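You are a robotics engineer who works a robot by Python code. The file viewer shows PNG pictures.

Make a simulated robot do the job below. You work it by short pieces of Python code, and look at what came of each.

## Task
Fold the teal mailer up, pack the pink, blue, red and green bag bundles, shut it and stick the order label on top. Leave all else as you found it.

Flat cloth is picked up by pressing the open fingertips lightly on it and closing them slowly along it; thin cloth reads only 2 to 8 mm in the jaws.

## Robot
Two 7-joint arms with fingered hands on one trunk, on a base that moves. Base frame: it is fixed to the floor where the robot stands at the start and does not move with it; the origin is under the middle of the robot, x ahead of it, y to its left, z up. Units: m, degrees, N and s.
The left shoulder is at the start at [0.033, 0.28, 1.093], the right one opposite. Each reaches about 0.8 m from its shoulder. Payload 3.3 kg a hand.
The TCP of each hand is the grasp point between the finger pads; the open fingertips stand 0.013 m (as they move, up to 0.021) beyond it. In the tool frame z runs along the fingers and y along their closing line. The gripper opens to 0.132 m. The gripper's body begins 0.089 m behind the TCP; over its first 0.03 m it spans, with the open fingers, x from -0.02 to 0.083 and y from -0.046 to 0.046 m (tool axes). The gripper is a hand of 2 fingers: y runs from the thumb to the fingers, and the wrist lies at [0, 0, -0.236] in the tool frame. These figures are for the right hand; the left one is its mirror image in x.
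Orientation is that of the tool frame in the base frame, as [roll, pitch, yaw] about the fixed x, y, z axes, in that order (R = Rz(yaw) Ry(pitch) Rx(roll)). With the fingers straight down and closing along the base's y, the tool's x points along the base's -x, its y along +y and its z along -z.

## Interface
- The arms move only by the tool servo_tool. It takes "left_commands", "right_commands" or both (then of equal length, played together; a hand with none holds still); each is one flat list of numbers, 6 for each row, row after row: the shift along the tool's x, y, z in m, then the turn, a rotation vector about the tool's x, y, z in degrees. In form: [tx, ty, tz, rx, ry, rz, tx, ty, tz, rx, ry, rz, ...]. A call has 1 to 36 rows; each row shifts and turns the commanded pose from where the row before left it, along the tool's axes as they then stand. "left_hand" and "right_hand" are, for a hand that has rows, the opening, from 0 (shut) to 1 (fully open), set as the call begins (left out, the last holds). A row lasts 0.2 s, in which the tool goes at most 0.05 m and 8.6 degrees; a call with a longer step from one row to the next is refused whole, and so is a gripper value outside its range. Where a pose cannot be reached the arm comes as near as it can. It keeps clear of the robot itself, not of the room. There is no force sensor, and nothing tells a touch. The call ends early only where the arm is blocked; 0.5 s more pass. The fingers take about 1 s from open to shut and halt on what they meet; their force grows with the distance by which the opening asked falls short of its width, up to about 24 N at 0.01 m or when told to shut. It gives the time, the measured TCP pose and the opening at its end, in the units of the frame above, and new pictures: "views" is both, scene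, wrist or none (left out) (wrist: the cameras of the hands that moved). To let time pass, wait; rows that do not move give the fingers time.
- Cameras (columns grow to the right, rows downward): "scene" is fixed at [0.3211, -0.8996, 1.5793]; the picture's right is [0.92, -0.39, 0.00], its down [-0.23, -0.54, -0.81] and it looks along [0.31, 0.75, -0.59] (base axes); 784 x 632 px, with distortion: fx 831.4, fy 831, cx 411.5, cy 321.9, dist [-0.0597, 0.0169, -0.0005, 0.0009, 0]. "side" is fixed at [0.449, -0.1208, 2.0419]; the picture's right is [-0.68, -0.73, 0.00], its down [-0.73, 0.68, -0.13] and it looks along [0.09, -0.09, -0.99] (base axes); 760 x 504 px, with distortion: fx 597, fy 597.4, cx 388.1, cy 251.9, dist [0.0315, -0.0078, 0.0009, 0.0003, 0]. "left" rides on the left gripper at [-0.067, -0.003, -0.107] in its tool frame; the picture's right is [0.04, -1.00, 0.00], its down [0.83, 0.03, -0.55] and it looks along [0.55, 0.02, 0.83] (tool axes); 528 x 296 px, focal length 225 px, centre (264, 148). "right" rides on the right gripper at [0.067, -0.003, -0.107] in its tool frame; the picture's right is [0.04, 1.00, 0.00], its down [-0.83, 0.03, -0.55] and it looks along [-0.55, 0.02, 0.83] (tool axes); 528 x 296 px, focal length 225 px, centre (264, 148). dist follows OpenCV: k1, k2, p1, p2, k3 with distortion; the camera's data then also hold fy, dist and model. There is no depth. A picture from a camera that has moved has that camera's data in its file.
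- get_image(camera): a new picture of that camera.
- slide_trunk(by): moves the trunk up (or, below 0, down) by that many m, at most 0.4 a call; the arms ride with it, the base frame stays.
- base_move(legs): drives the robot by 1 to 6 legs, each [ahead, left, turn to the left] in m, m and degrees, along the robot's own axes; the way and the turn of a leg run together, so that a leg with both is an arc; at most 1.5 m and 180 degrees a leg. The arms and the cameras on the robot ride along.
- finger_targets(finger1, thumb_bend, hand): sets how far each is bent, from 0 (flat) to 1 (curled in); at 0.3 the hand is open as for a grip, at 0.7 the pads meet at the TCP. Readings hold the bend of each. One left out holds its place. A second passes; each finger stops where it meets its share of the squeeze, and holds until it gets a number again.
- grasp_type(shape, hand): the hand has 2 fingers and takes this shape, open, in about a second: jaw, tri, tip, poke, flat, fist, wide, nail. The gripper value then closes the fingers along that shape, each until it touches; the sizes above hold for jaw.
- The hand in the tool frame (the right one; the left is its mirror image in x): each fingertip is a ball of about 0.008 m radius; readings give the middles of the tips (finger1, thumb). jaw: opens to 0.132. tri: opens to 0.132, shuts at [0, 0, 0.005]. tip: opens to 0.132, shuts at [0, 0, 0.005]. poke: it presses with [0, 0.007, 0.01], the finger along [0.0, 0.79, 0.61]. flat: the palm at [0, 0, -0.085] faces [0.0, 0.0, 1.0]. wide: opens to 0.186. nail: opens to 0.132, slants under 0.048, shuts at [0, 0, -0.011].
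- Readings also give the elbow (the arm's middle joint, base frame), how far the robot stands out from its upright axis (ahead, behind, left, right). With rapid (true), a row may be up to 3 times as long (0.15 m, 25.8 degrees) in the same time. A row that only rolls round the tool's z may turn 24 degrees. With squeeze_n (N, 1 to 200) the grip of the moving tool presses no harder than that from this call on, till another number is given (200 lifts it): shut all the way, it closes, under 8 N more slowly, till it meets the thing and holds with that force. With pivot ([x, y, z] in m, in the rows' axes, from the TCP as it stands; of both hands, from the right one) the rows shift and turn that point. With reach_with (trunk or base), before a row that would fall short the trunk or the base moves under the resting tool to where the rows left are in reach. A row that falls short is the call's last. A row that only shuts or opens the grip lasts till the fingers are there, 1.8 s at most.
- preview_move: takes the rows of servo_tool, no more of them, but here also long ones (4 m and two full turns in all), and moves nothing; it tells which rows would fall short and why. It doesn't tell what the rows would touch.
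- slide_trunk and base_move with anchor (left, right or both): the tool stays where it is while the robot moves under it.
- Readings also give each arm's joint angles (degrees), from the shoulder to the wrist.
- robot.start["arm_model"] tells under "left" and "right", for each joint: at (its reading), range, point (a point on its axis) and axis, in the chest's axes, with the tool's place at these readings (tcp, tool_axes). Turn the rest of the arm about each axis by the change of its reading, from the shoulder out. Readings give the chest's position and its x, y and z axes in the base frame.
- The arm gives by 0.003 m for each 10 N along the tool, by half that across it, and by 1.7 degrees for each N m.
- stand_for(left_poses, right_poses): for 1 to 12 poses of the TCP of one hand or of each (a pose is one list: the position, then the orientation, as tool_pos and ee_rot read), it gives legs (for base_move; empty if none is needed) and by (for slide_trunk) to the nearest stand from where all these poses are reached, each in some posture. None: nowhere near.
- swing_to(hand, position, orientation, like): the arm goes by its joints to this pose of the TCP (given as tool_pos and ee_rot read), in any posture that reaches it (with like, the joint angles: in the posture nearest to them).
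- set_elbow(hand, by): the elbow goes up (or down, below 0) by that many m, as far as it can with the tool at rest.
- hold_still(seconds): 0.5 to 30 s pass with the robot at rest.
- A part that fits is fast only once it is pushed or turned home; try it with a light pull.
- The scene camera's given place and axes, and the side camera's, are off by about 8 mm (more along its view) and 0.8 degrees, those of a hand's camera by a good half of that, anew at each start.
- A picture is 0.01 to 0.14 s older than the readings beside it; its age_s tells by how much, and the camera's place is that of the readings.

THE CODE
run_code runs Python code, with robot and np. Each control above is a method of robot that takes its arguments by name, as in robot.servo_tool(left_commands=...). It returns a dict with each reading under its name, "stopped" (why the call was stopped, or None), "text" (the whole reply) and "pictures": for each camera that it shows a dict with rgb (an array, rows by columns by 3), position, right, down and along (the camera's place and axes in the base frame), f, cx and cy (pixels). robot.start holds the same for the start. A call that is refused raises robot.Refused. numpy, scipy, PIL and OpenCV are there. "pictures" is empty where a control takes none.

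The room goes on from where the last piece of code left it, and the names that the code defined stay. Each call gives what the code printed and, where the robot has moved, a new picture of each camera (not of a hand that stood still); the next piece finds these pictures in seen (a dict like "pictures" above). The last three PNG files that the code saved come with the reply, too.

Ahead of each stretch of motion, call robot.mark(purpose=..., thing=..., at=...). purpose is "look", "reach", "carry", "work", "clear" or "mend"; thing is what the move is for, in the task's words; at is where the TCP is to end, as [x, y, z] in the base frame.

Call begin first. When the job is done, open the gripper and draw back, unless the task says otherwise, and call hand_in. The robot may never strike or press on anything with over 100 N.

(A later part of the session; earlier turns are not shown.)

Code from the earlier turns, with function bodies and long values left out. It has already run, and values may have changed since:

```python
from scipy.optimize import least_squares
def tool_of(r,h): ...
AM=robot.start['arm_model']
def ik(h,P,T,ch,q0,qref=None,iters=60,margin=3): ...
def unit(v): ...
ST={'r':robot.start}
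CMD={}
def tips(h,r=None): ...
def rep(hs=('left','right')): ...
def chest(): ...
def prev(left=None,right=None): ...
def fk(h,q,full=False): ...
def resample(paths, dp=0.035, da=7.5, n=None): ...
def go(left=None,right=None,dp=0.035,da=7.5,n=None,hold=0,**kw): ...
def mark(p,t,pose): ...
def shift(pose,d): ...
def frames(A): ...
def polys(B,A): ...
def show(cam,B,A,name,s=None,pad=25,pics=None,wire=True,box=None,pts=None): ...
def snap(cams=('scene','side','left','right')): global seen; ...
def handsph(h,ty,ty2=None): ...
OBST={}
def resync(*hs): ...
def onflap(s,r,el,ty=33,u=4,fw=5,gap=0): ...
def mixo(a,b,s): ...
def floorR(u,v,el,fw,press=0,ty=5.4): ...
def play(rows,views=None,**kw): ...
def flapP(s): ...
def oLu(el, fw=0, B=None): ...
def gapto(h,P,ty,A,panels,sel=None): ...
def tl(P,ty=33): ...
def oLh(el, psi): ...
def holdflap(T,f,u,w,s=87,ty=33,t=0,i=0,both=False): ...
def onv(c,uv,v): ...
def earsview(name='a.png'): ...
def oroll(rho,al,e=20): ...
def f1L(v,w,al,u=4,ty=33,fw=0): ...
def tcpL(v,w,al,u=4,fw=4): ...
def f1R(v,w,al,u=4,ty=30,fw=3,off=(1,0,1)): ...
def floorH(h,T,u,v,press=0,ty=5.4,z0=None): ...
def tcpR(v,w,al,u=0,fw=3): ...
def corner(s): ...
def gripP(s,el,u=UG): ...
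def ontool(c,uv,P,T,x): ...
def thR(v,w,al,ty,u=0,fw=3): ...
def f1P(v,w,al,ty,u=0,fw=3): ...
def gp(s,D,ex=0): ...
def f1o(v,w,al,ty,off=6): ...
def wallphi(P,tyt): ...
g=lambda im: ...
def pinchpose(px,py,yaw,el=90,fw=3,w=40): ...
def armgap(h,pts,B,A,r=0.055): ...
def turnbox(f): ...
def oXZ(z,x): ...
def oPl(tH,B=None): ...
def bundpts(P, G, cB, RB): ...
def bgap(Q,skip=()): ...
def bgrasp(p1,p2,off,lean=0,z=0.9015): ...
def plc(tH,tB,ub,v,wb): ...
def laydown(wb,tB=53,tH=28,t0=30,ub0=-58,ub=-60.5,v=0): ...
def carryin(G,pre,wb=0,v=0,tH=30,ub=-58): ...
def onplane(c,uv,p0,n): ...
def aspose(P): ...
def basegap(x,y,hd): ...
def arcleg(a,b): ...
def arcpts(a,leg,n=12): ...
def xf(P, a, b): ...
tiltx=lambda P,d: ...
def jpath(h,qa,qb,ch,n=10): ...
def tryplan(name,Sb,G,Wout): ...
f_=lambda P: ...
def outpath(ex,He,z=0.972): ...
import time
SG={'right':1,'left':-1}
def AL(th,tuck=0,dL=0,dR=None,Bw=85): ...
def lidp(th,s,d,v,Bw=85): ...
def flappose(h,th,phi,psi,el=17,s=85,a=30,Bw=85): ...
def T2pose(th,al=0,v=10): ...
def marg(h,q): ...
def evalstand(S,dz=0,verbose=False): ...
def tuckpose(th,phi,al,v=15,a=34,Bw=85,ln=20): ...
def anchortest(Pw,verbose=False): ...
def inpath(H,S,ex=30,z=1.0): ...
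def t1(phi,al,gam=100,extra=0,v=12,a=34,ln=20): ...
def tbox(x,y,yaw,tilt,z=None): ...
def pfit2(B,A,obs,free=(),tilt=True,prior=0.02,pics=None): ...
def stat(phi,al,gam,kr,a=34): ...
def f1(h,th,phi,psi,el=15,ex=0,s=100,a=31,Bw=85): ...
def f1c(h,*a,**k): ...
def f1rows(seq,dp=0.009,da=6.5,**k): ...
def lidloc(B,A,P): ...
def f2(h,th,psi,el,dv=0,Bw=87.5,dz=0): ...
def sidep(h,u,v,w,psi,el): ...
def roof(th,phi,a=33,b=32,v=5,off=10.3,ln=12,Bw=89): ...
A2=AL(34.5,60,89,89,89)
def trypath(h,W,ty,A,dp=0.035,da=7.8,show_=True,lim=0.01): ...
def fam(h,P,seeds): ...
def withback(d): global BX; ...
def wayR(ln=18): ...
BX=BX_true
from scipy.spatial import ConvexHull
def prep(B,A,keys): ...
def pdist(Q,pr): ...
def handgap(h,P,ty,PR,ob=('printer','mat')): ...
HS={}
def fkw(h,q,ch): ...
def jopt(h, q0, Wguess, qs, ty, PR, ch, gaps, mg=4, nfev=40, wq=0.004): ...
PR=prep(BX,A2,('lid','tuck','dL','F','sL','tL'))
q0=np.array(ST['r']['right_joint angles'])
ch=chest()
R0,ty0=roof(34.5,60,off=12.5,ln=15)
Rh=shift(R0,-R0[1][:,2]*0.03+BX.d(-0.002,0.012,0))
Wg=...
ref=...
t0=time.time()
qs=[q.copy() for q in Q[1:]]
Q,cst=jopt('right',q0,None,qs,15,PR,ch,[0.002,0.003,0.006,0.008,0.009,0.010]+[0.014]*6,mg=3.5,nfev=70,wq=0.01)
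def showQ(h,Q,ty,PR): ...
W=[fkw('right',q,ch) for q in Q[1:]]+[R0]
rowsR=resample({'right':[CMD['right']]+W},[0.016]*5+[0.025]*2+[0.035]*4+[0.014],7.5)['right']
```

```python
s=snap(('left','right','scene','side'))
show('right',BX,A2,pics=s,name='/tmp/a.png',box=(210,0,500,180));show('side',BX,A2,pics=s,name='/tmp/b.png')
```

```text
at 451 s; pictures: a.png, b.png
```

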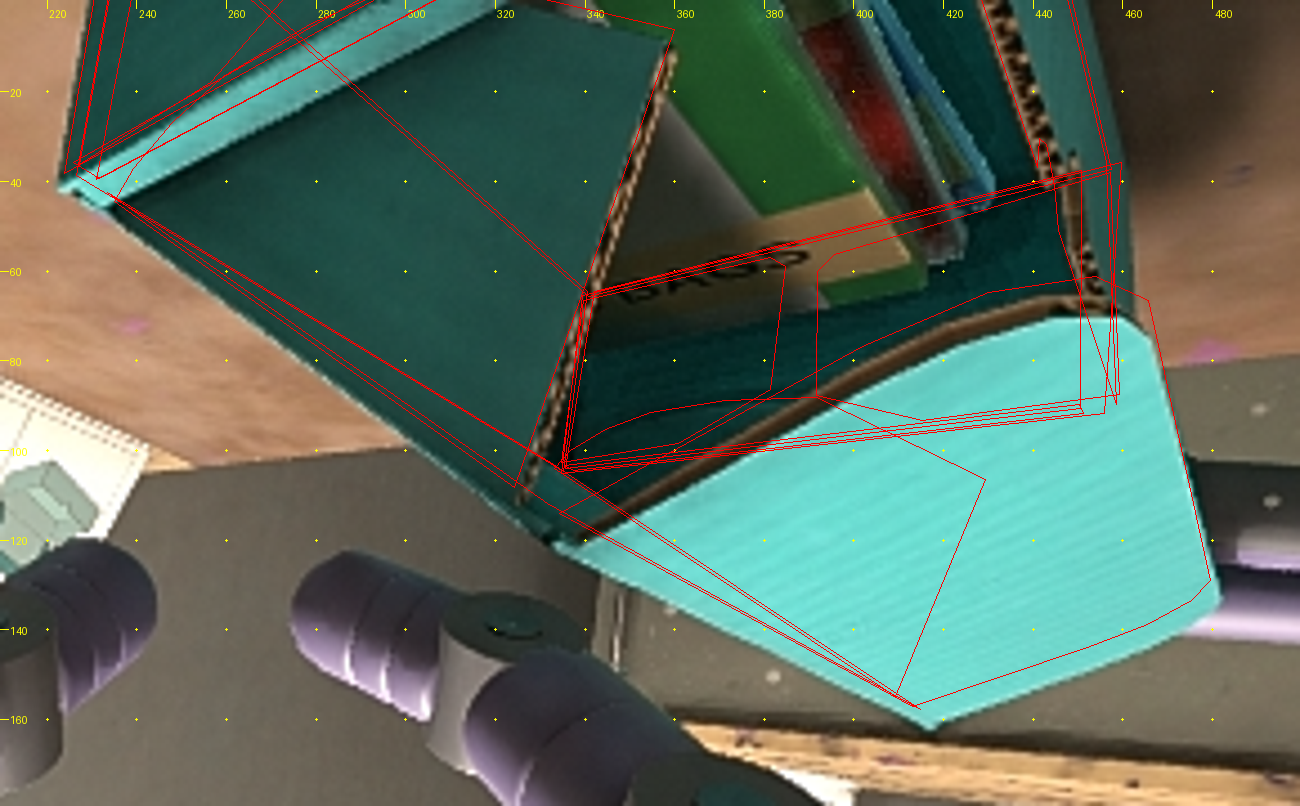

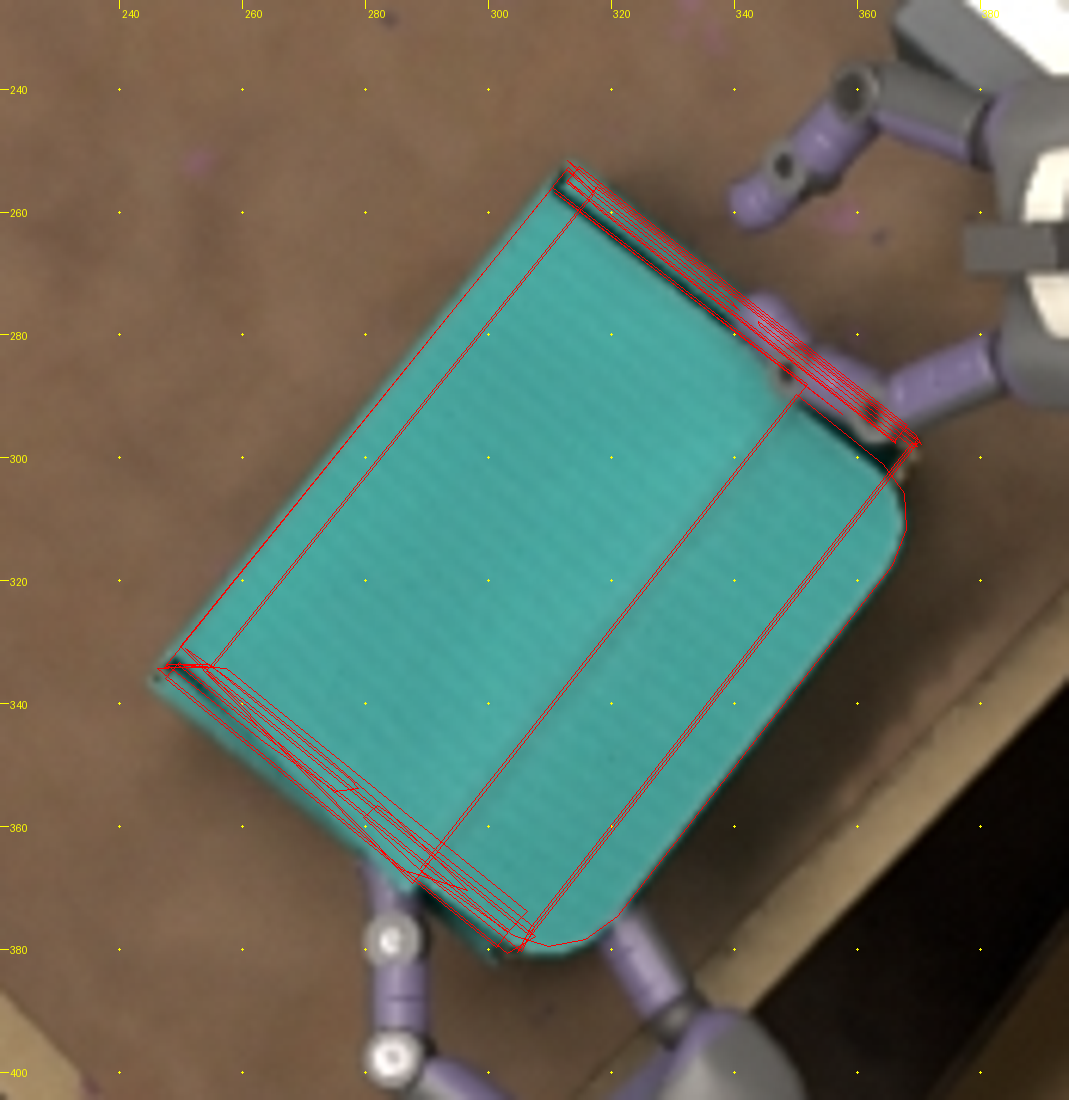

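```python
mark('reach','teal mailer lid',R0)
rest=[shift(P,(0,0,0.003*min(1,(i+1)/2)*(1 if i<8 else 0.4))) for i,P in enumerate(rowsR[11:])]
play({'right':rest},right_hand=0.40);rep()
s=snap(('left','right','scene','side'))
print([lidloc(BX,A2,t).round(1) for t in tips('right')])
show('right',BX,A2,pics=s,name='/tmp/a.png',pts=tips('right'));show('scene',BX,A2,pics=s,name='/tmp/b.png',pts=tips('right'))
```

```text
left [0.5265 0.0643 0.9039]  dev mm [-1.9  1.2  1.2] deg [ 0.1 -0.   0.1] gap 0.0 q [71.1, 15.5, -93.3, 124.1, -65.3, -110.4, 62.7] tips [[0.0007, 0.0065, 0.0046], [0.0, -0.0083, 0.0041]]
right [ 0.5357 -0.0339  0.9491]  dev mm [ 1.5  1.5 -0.8] deg [-0.2  0.   0.1] gap 0.0526 q [124.3, -3.1, -113.8, 60.7, -68.0, 48.5, -18.6] tips [[-0.0001, 0.0332, 0.0056], [-0.0002, -0.0341, 0.0054]]
[array([158.9,   3.6,  20.1]), array([100.9,   3.4, -14.1])]
at 454 s; pictures: scene, right, side, a.png, b.png
```

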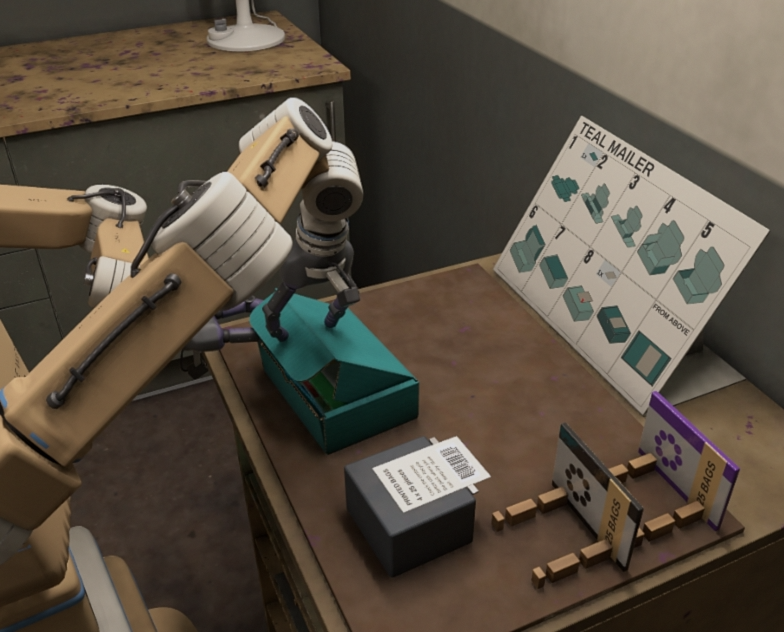

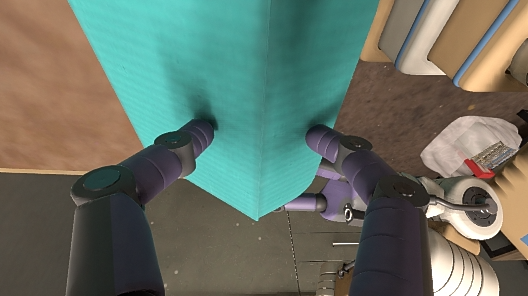

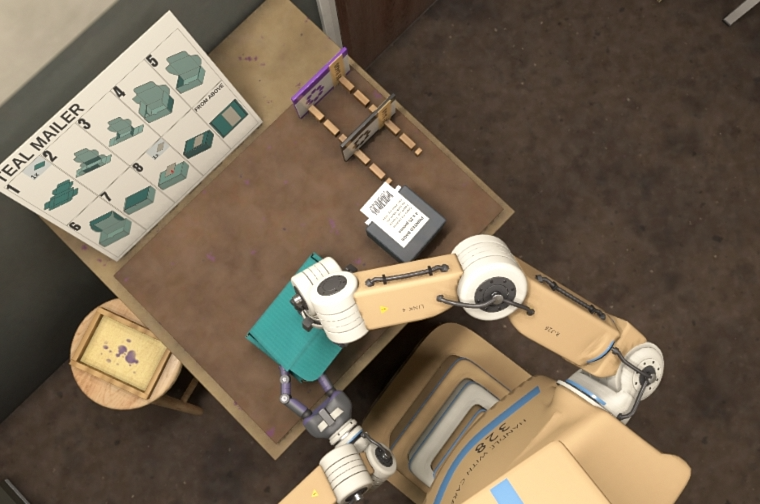

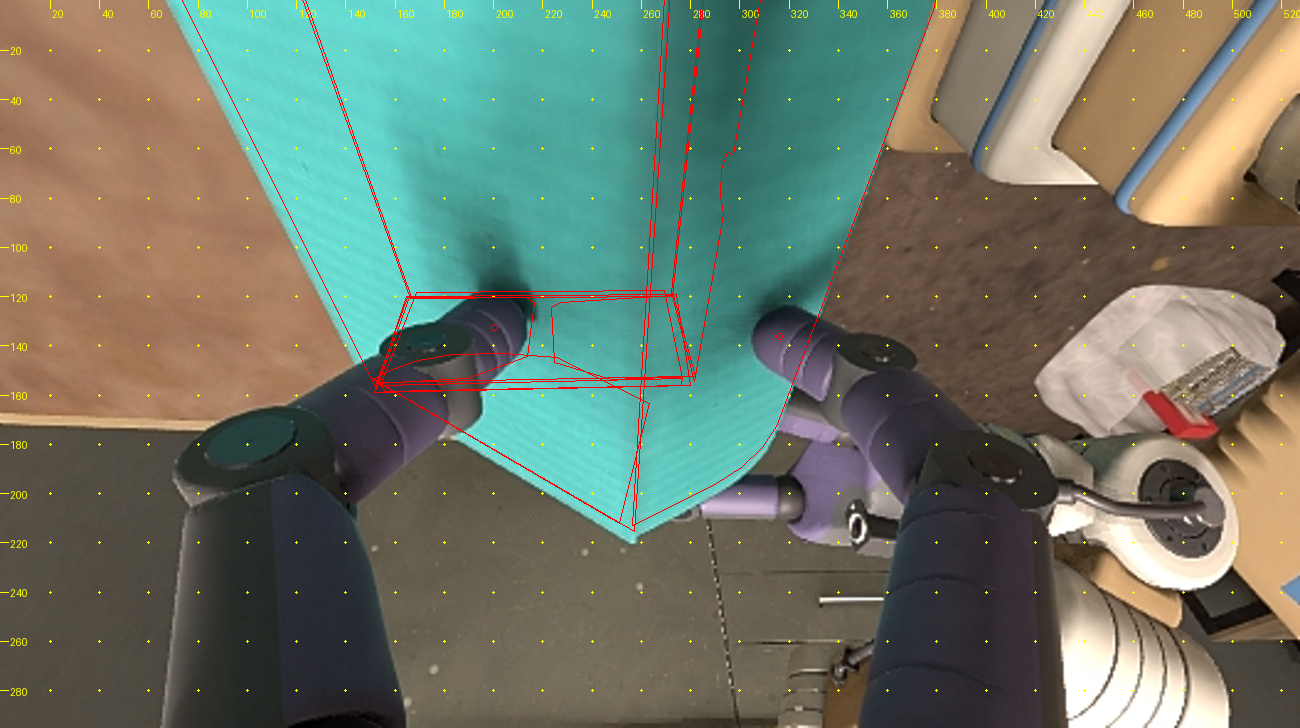

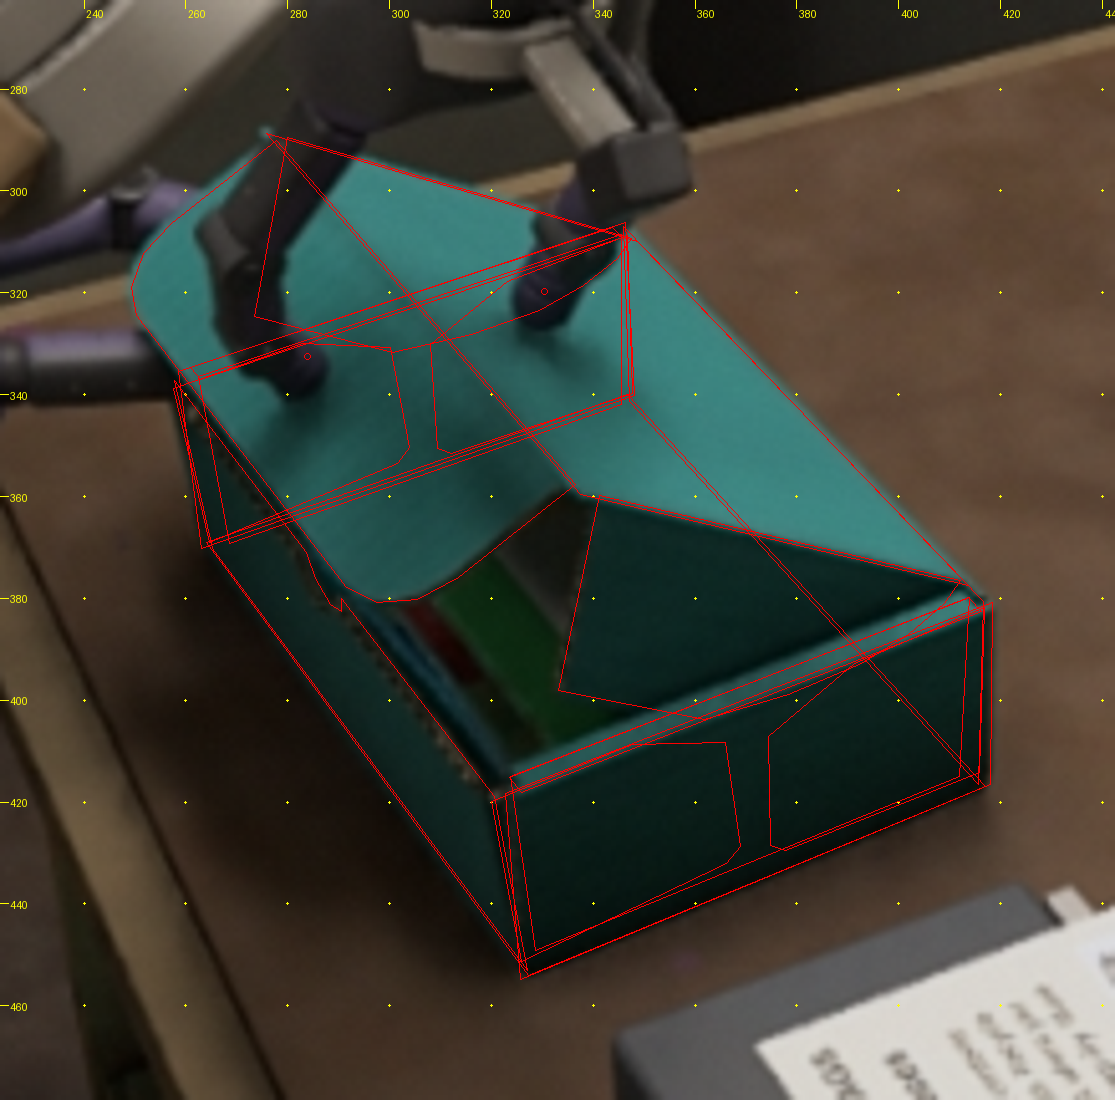

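```python
ch=chest();PRl=prep(BX,A2,('lid','tuck','dR','F','sR','tR'))
q0=np.array(ST['r']['left_joint angles']);print(BX.loc(fkw('left',q0,ch)[0]),BX.loc(tool_of(ST['r'],'left')[0]))
Lw=sidep('left',25,-(-180),116,38,32)
Wg=[sidep('left',50,94,90,78,5.5),sidep('left',66,104,88,76,7),sidep('left',62,122,90,76,9),sidep('left',48,134,94,75,14),sidep('left',36,144,99,72,20),sidep('left',28,156,104,64,25),sidep('left',25,168,110,52,29),Lw]
ref=[[72,17,-96,129,-67,-109,64],[73,20,-99,133,-68,-109,64],[76,24,-99,134,-68,-103,61],[79,29,-93,134,-66,-90,55],[82,35,-87,134,-64,-72,47],[84,42,-80,132,-60,-50,38],[84,48,-74,126,-56,-25,28],[82,52,-68,118,-52,0,18]]
qs=[]
for P,qr in zip(Wg,ref):
    q,e,_=ik('left',*P,ch,qr,qref=qr,iters=25);qs.append(q if np.abs(q-qr).max()<22 or P is Lw else np.array(qr,float));print(q.round(0),round(e,3))
QL,cst=jopt('left',q0,None,qs,17,PRl,ch,[0.002,0.004,0.008,0.010,0.012]+[0.016]*4,mg=4,nfev=70,wq=0.01);print(cst)
showQ('left',QL,17,PRl)
rowsL=resample({'left':[CMD['left']]+[fkw('left',q,ch) for q in QL[1:]]},[0.016]*4+[0.025]*4,7.5)['left'];print(len(rowsL))
prev(left=rowsL)
```

```text
[ 33.0708 -94.398   92.6727] [ 32.9442 -93.3682  93.8   ]
[  70.   16.  -94.  128.  -65. -112.   62.] 0.0
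[  70.   20.  -95.  133.  -63. -111.   60.] 0.0
[  72.   24.  -95.  136.  -61. -107.   58.] 0.0
[ 74.  30. -89. 138. -57. -95.  51.] 0.0
[ 71.  39. -79. 139. -43. -80.  29.] 0.0
[ 76.  47. -76. 138. -46. -59.  29.] 0.0
[ 76.  57. -72. 133. -41. -34.  15.] 0.0
[ 77.  60. -68. 123. -43.  -8.   2.] 0.0
0.22612445235310377
[  71.   16.  -93.  124.  -65. -110.   63.] [ 33. -94.  93.] psi 80 el 5 [ 23.  23.   4.   5.  20.  20. 246.  34.]
[  70.   18.  -94.  129.  -64. -111.   58.] [ 51. -96.  94.] psi 78 el 6 [ 22.  32.   6.   4.  22.  23. 250.  50.]
[  70.   21.  -93.  135.  -62. -111.   53.] [  67. -107.   97.] psi 76 el 7 [ 23.  40.   8.  10.  24.  23. 264.  67.]
[  71.   25.  -91.  138.  -59. -106.   47.] [  64. -122.   96.] psi 76 el 9 [ 22.  41.  16.  10.  20.  21. 279.  70.]
[ 73.  32. -86. 139. -54. -91.  39.] [  49. -133.   97.] psi 74 el 16 [ 27.  38.  19.  13.  23.  23. 291.  72.]
[ 74.  41. -80. 139. -48. -73.  29.] [  38. -143.   99.] psi 68 el 22 [ 37.  38.  24.  22.  30.  30. 306.  78.]
[ 77.  49. -75. 137. -47. -52.  21.] [  32. -154.  104.] psi 60 el 27 [ 51.  44.  40.  35.  41.  41. 326.  88.]
[ 78.  56. -71. 132. -44. -30.  12.] [  28. -167.  110.] psi 50 el 31 [ 66.  53.  58.  49.  55.  55. 342.  98.]
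[ 77.  60. -68. 123. -43.  -8.   2.] [  25. -180.  116.] psi 38 el 32 [ 81.  66.  72.  64.  71.  71. 357. 106.]
10
every row is in reach
left fingertips at the last pose, as now bent (base frame): [[0.519, 0.144, 0.924], [0.528, 0.155, 0.925]]
at 454 s; pictures: scene, side
```

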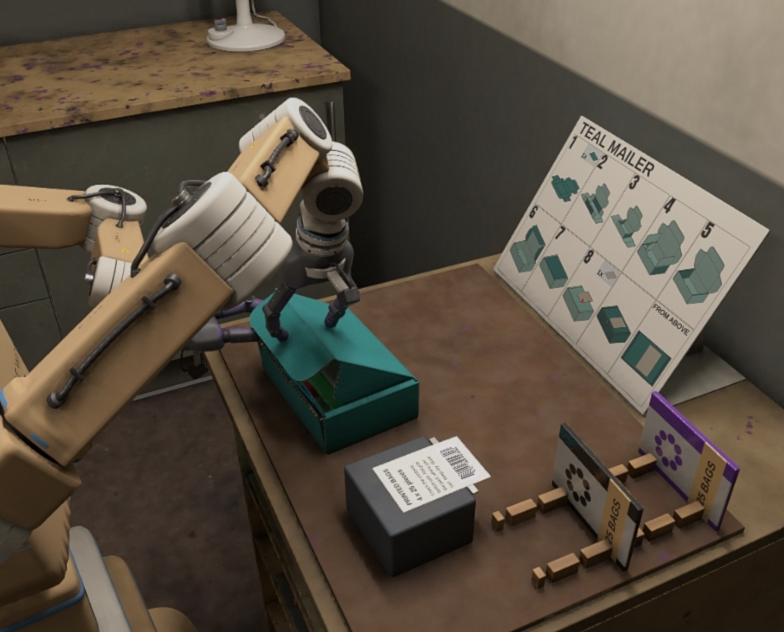

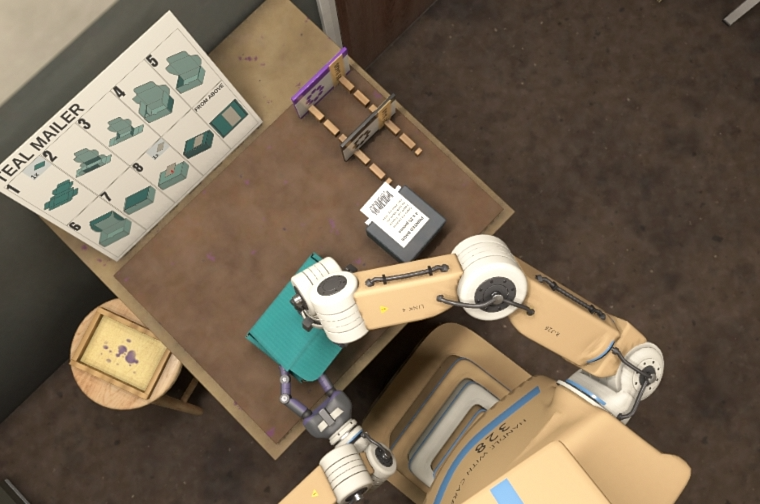

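```python
mark('clear','teal mailer dust flap',rowsL[-1])
r=play({'left':[CMD['left']]+[shift(P,(0,0,-0.002)) for P in rowsL]},left_hand=0.095);rep()
s=snap(('left','right','scene','side'))
show('left',BX,A2,pics=s,name='/tmp/a.png',pts=tips('right'),box=(20,0,330,200));show('scene',BX,A2,pics=s,name='/tmp/b.png',pts=tips('right'))
```

```text
!! ["left hand out of reach, approached as far as the arm can: row 7 (row 7: the arm can't take that pose from this posture; short by 0.005 m and 3.0 degrees)"] None
left [0.5116 0.1122 0.906 ]  dev mm [ -9.2 -38.9 -18.1] deg [ -0.8 -12.9  28.6] gap 0.0189 q [80.9, 33.7, -85.7, 139.6, -73.3, -77.8, 59.8] tips [[0.0003, 0.0169, 0.005], [0.0001, -0.0185, 0.0039]]
right [ 0.5353 -0.0338  0.9487]  dev mm [ 1.1  1.6 -1.2] deg [-0.4 -0.1  0.1] gap 0.0525 q [124.0, -2.8, -113.4, 61.3, -67.9, 47.8, -18.3] tips [[-0.0001, 0.0332, 0.0056], [-0.0002, -0.0341, 0.0054]]
at 457 s; pictures: scene, left, side, a.png, b.png
```

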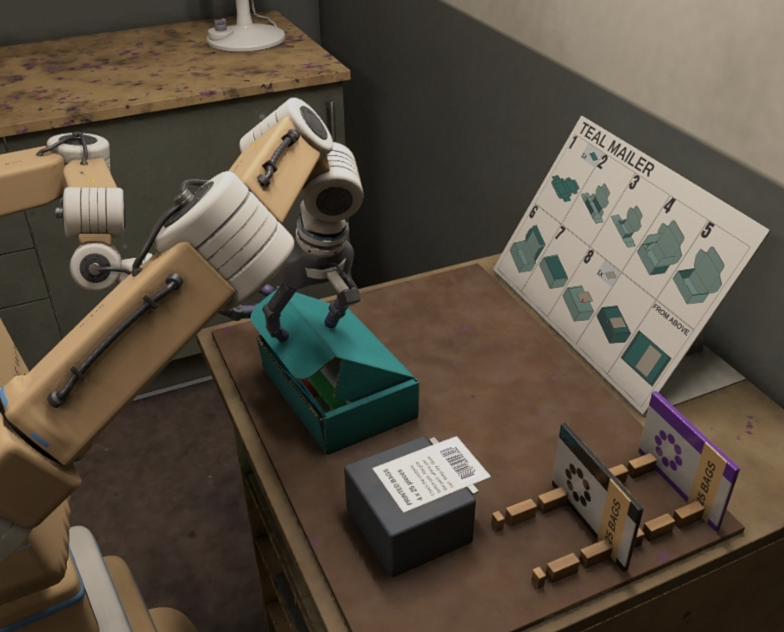

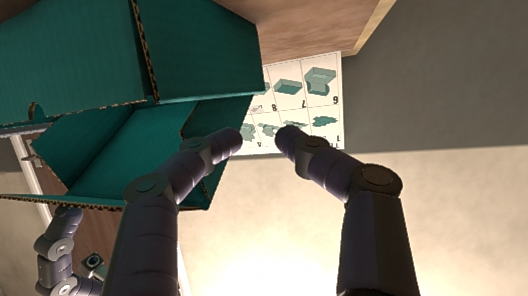

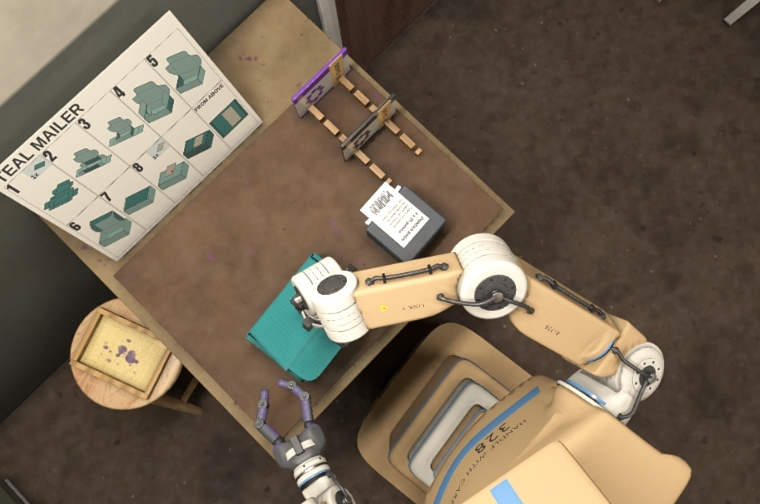

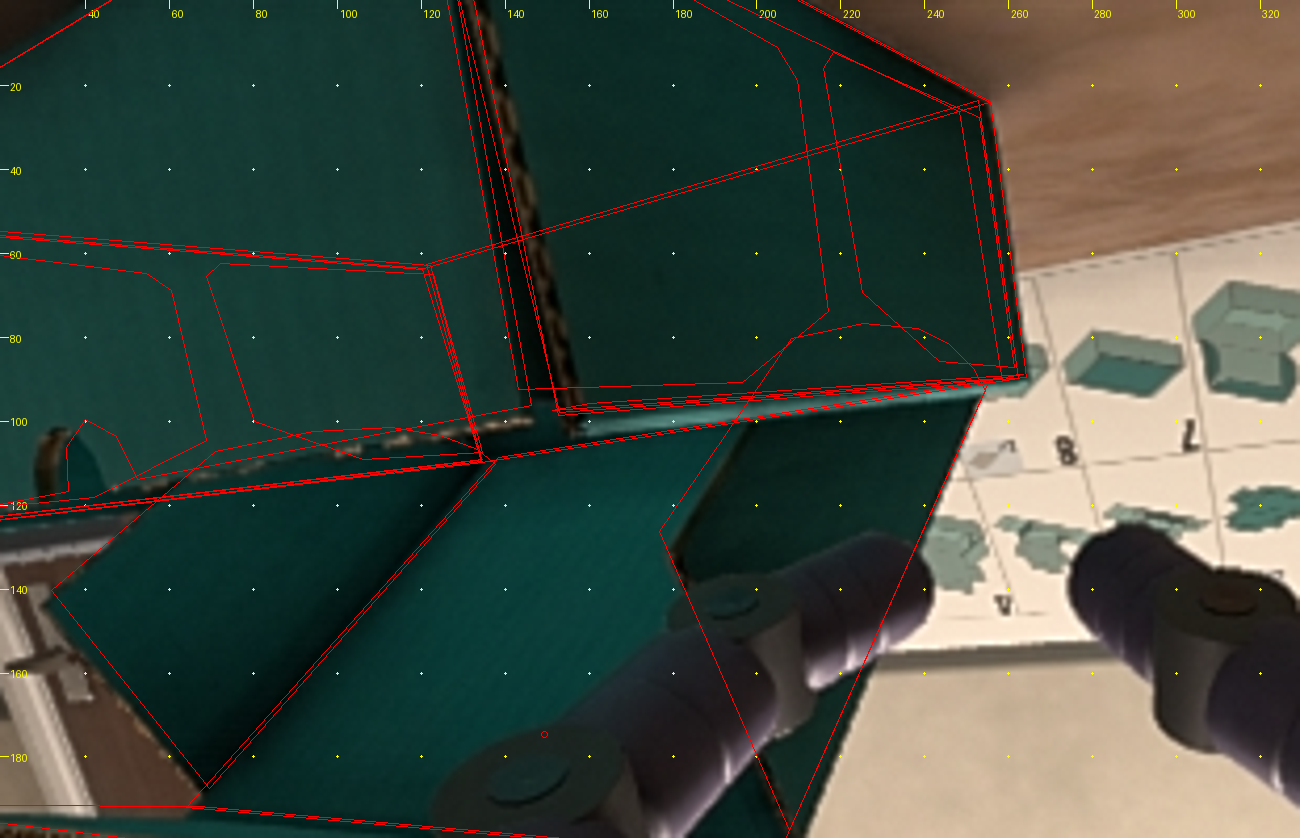

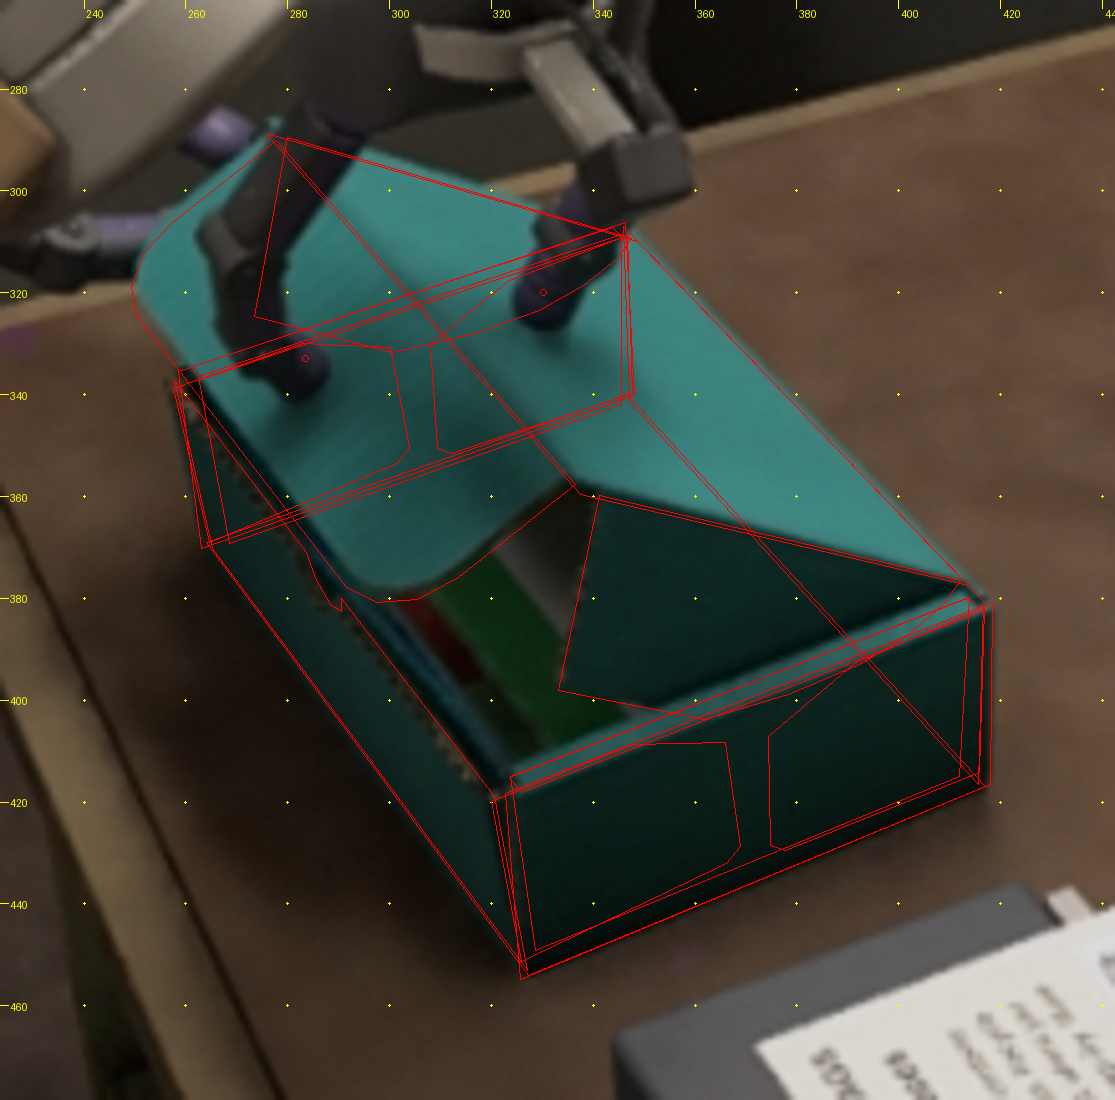

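```python
resync('left')
for th,phi in ((35,61),(33,82),(30,103),(20,103),(0,90)):
    print(th,phi,(handgap('left',CMD['left'],18,prep(BX,AL(th,phi,88,88,89),('lid','tuck','dR','F','sR','tR')))*1000).round(0))
val=lambda ty:(ty+1.2-8.5)/66
cor=np.array([-0.001,-0.0015,0.0])
P1,ty1=roof(34,82,off=11.3,ln=14);P1=shift(P1,cor);print(ty1,BX.loc(P1[0]),BX.loc(CMD['right'][0]))
mark('work','teal mailer tuck flap',roof(21,103,off=11.3,ln=14)[0])
go(right=[P1],dp=0.004,da=4,right_hand=val(ty1-1));rep(('right',))
s=snap(('left','right','scene','side'));A=AL(34,82,88,88,89)
show('left',BX,A,pics=s,name='/tmp/a.png',pts=tips('right'),box=(0,0,330,260));show('scene',BX,A,pics=s,name='/tmp/b.png',pts=tips('right'))
```

```text
35 61 [ 33.  41.  26.  21.  27.  27. 305.  74.]
33 82 [ 33.  38.  25.  21.  27.  27. 305.  74.]
30 103 [ 33.  34.  26.  21.  27.  27. 305.  74.]
20 103 [ 33.  23.  26.  22.  27.  27. 305.  74.]
0 90 [ 33.  34.  39.  34.  27.  27. 305.  74.]
31.943212720724578 [ 41.6517   7.5354 130.2368] [ 40.8293   6.2941 139.7821]
right [ 0.5342 -0.0357  0.9393]  dev mm [ 0.6  1.  -1. ] deg [-0.1  0.2  0.1] gap 0.0427 q [123.6, 5.3, -105.0, 81.6, -65.5, 26.6, -7.9] tips [[0.0003, 0.027, 0.0047], [-0.0002, -0.0288, 0.0042]]
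at 458 s; pictures: scene, right, side, a.png, b.png
```

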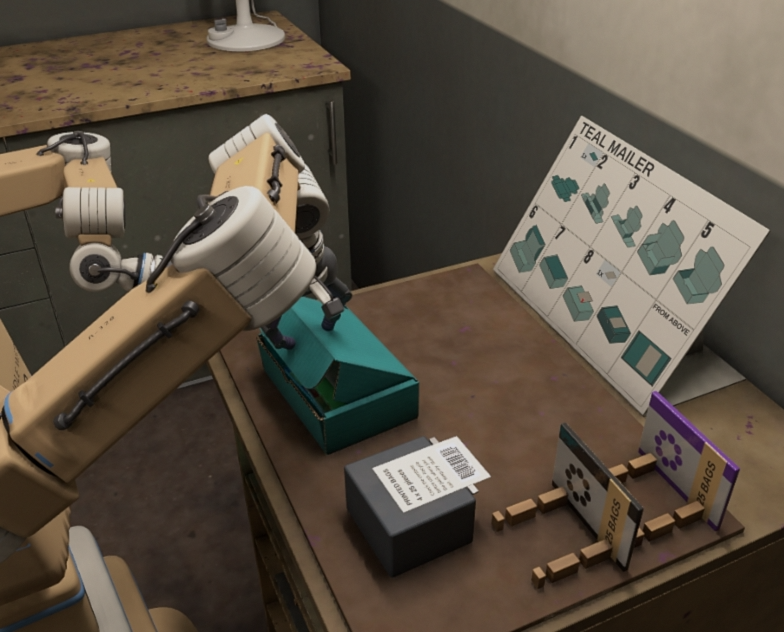

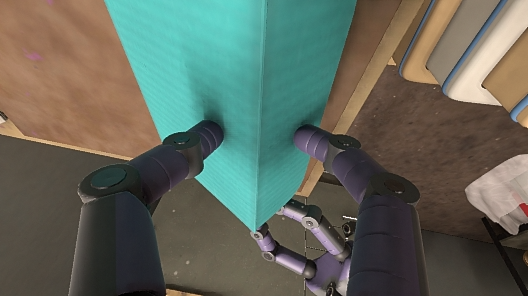

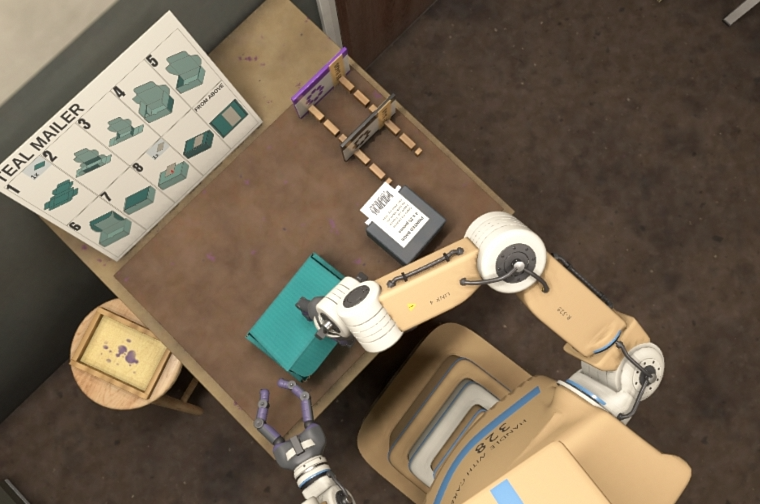

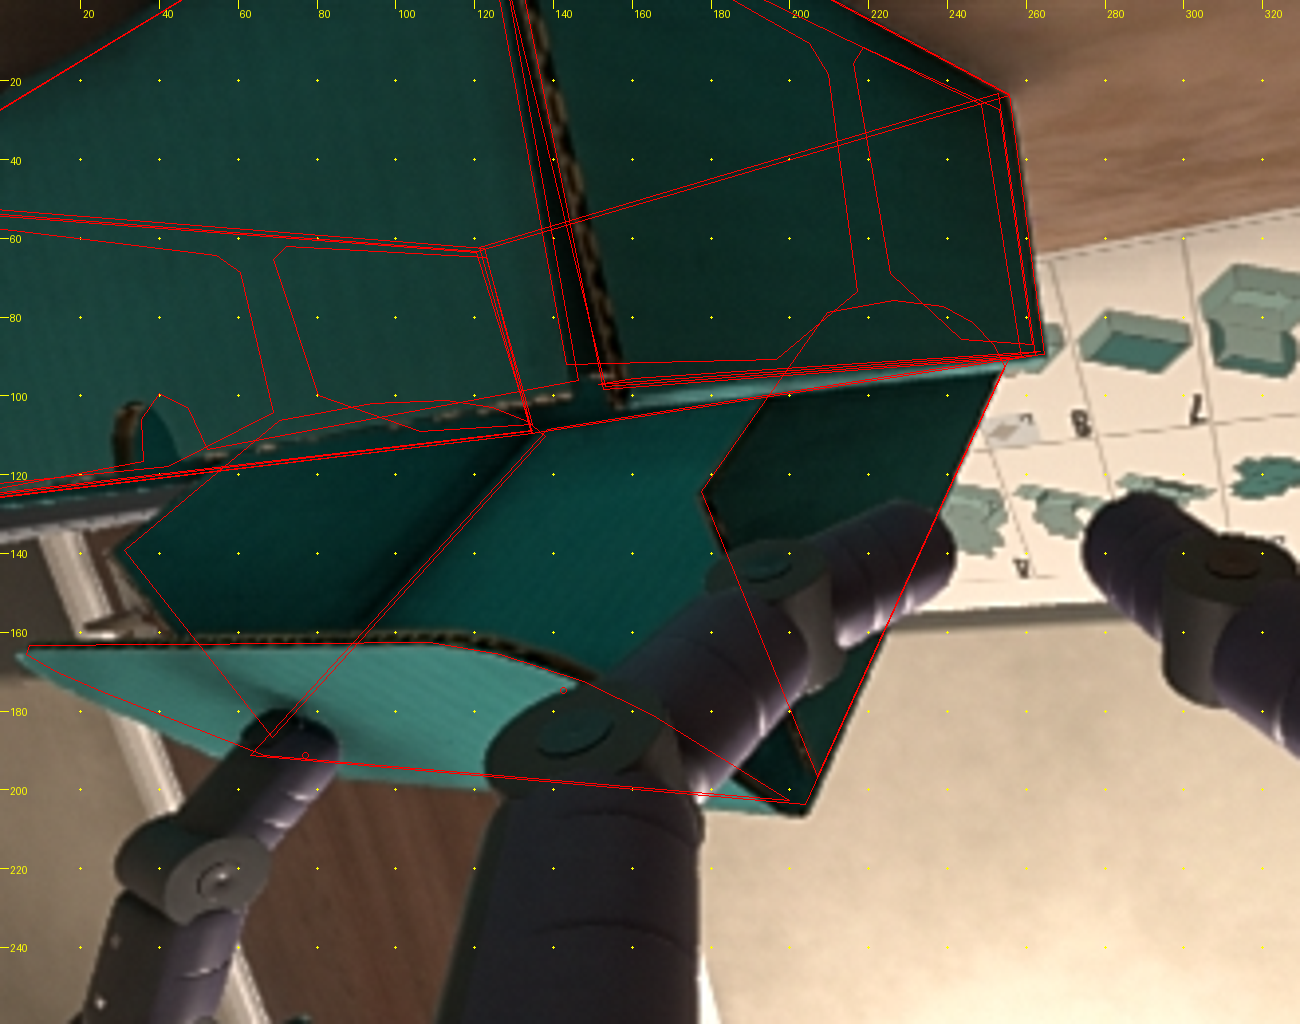

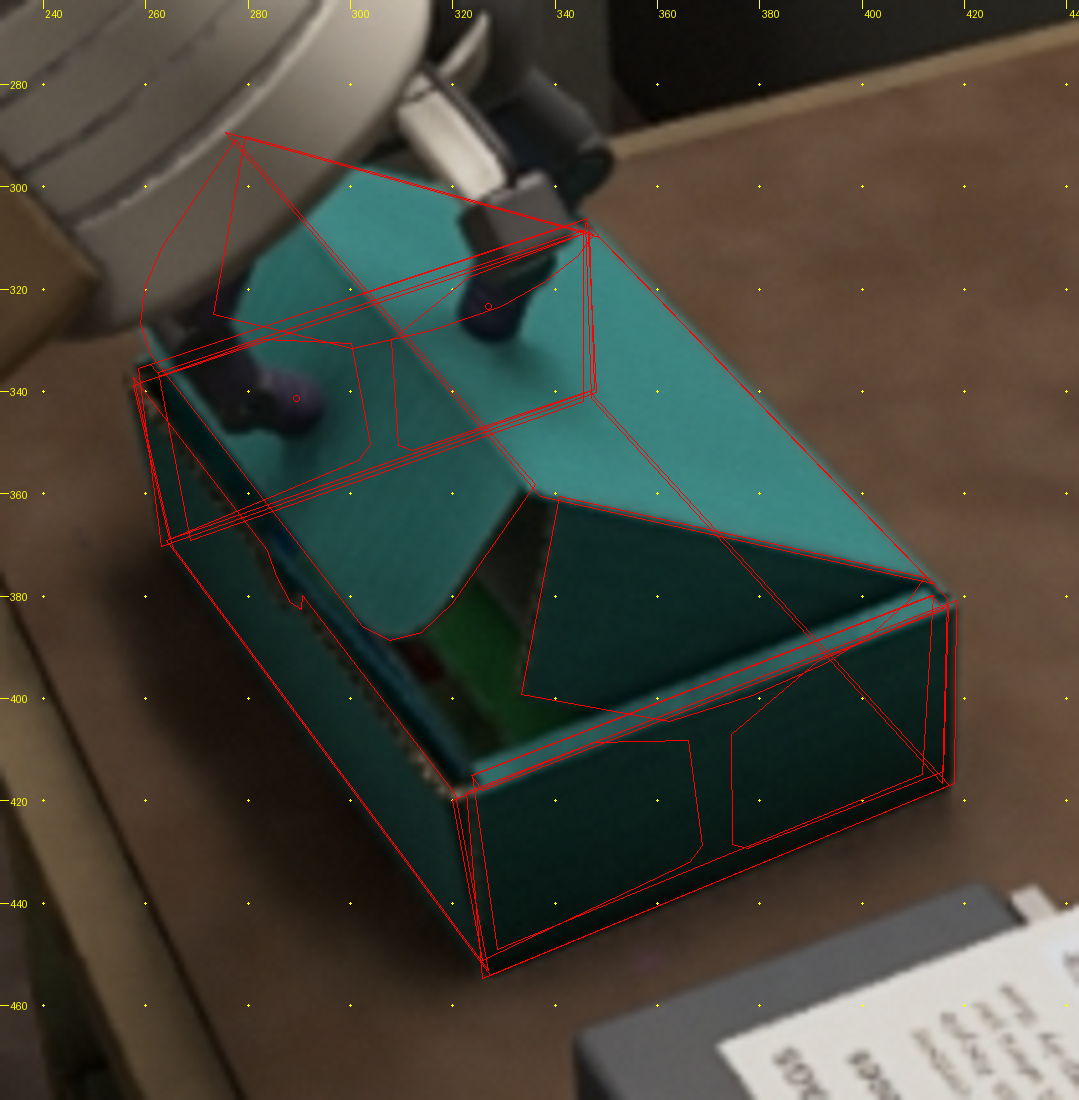

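```python
A=AL(34,82,88,88,89)
def tuckloc(B,A,P):
    q=np.linalg.inv(frames(A)['tuck'])@np.r_[B.loc(P),1];return np.array([-q[0]-267,q[1],q[2]])
print(tuckloc(BX,A,tips('right')[0]).round(1),lidloc(BX,A,tips('right')[1]).round(1))
kwr=dict(a=30,b=29,off=11.3,ln=14)
Pm,tym=roof(32.5,94,**kwr);P2,ty2=roof(29,104,**kwr);print(tym,ty2)
go(right=[shift(Pm,cor),shift(P2,cor)],dp=0.004,da=4,right_hand=0.285);rep(('right',))
s=snap(('left','right','scene','side'));A=AL(29,104,88,88,89)
show('left',BX,A,pics=s,name='/tmp/a.png',pts=tips('right'),box=(0,0,330,260));show('scene',BX,A,pics=s,name='/tmp/b.png',pts=tips('right'));show('right',BX,A,pics=s,name='/tmp/c.png',pts=tips('right'))
```

```text
[30.1  5.8 -8.8] [104.7   5.3  -9.4]
28.38560395943007 27.06940263827056
right [ 0.5311 -0.0377  0.9259]  dev mm [-0.  -0.6 -1.7] deg [-0.1  0.5  0.1] gap 0.0377 q [123.5, 9.6, -103.0, 103.8, -63.1, 2.0, 4.7] tips [[-0.0008, 0.0262, 0.0051], [0.0001, -0.0259, 0.0045]]
at 460 s; pictures: scene, right, side, a.png, b.png, c.png
```

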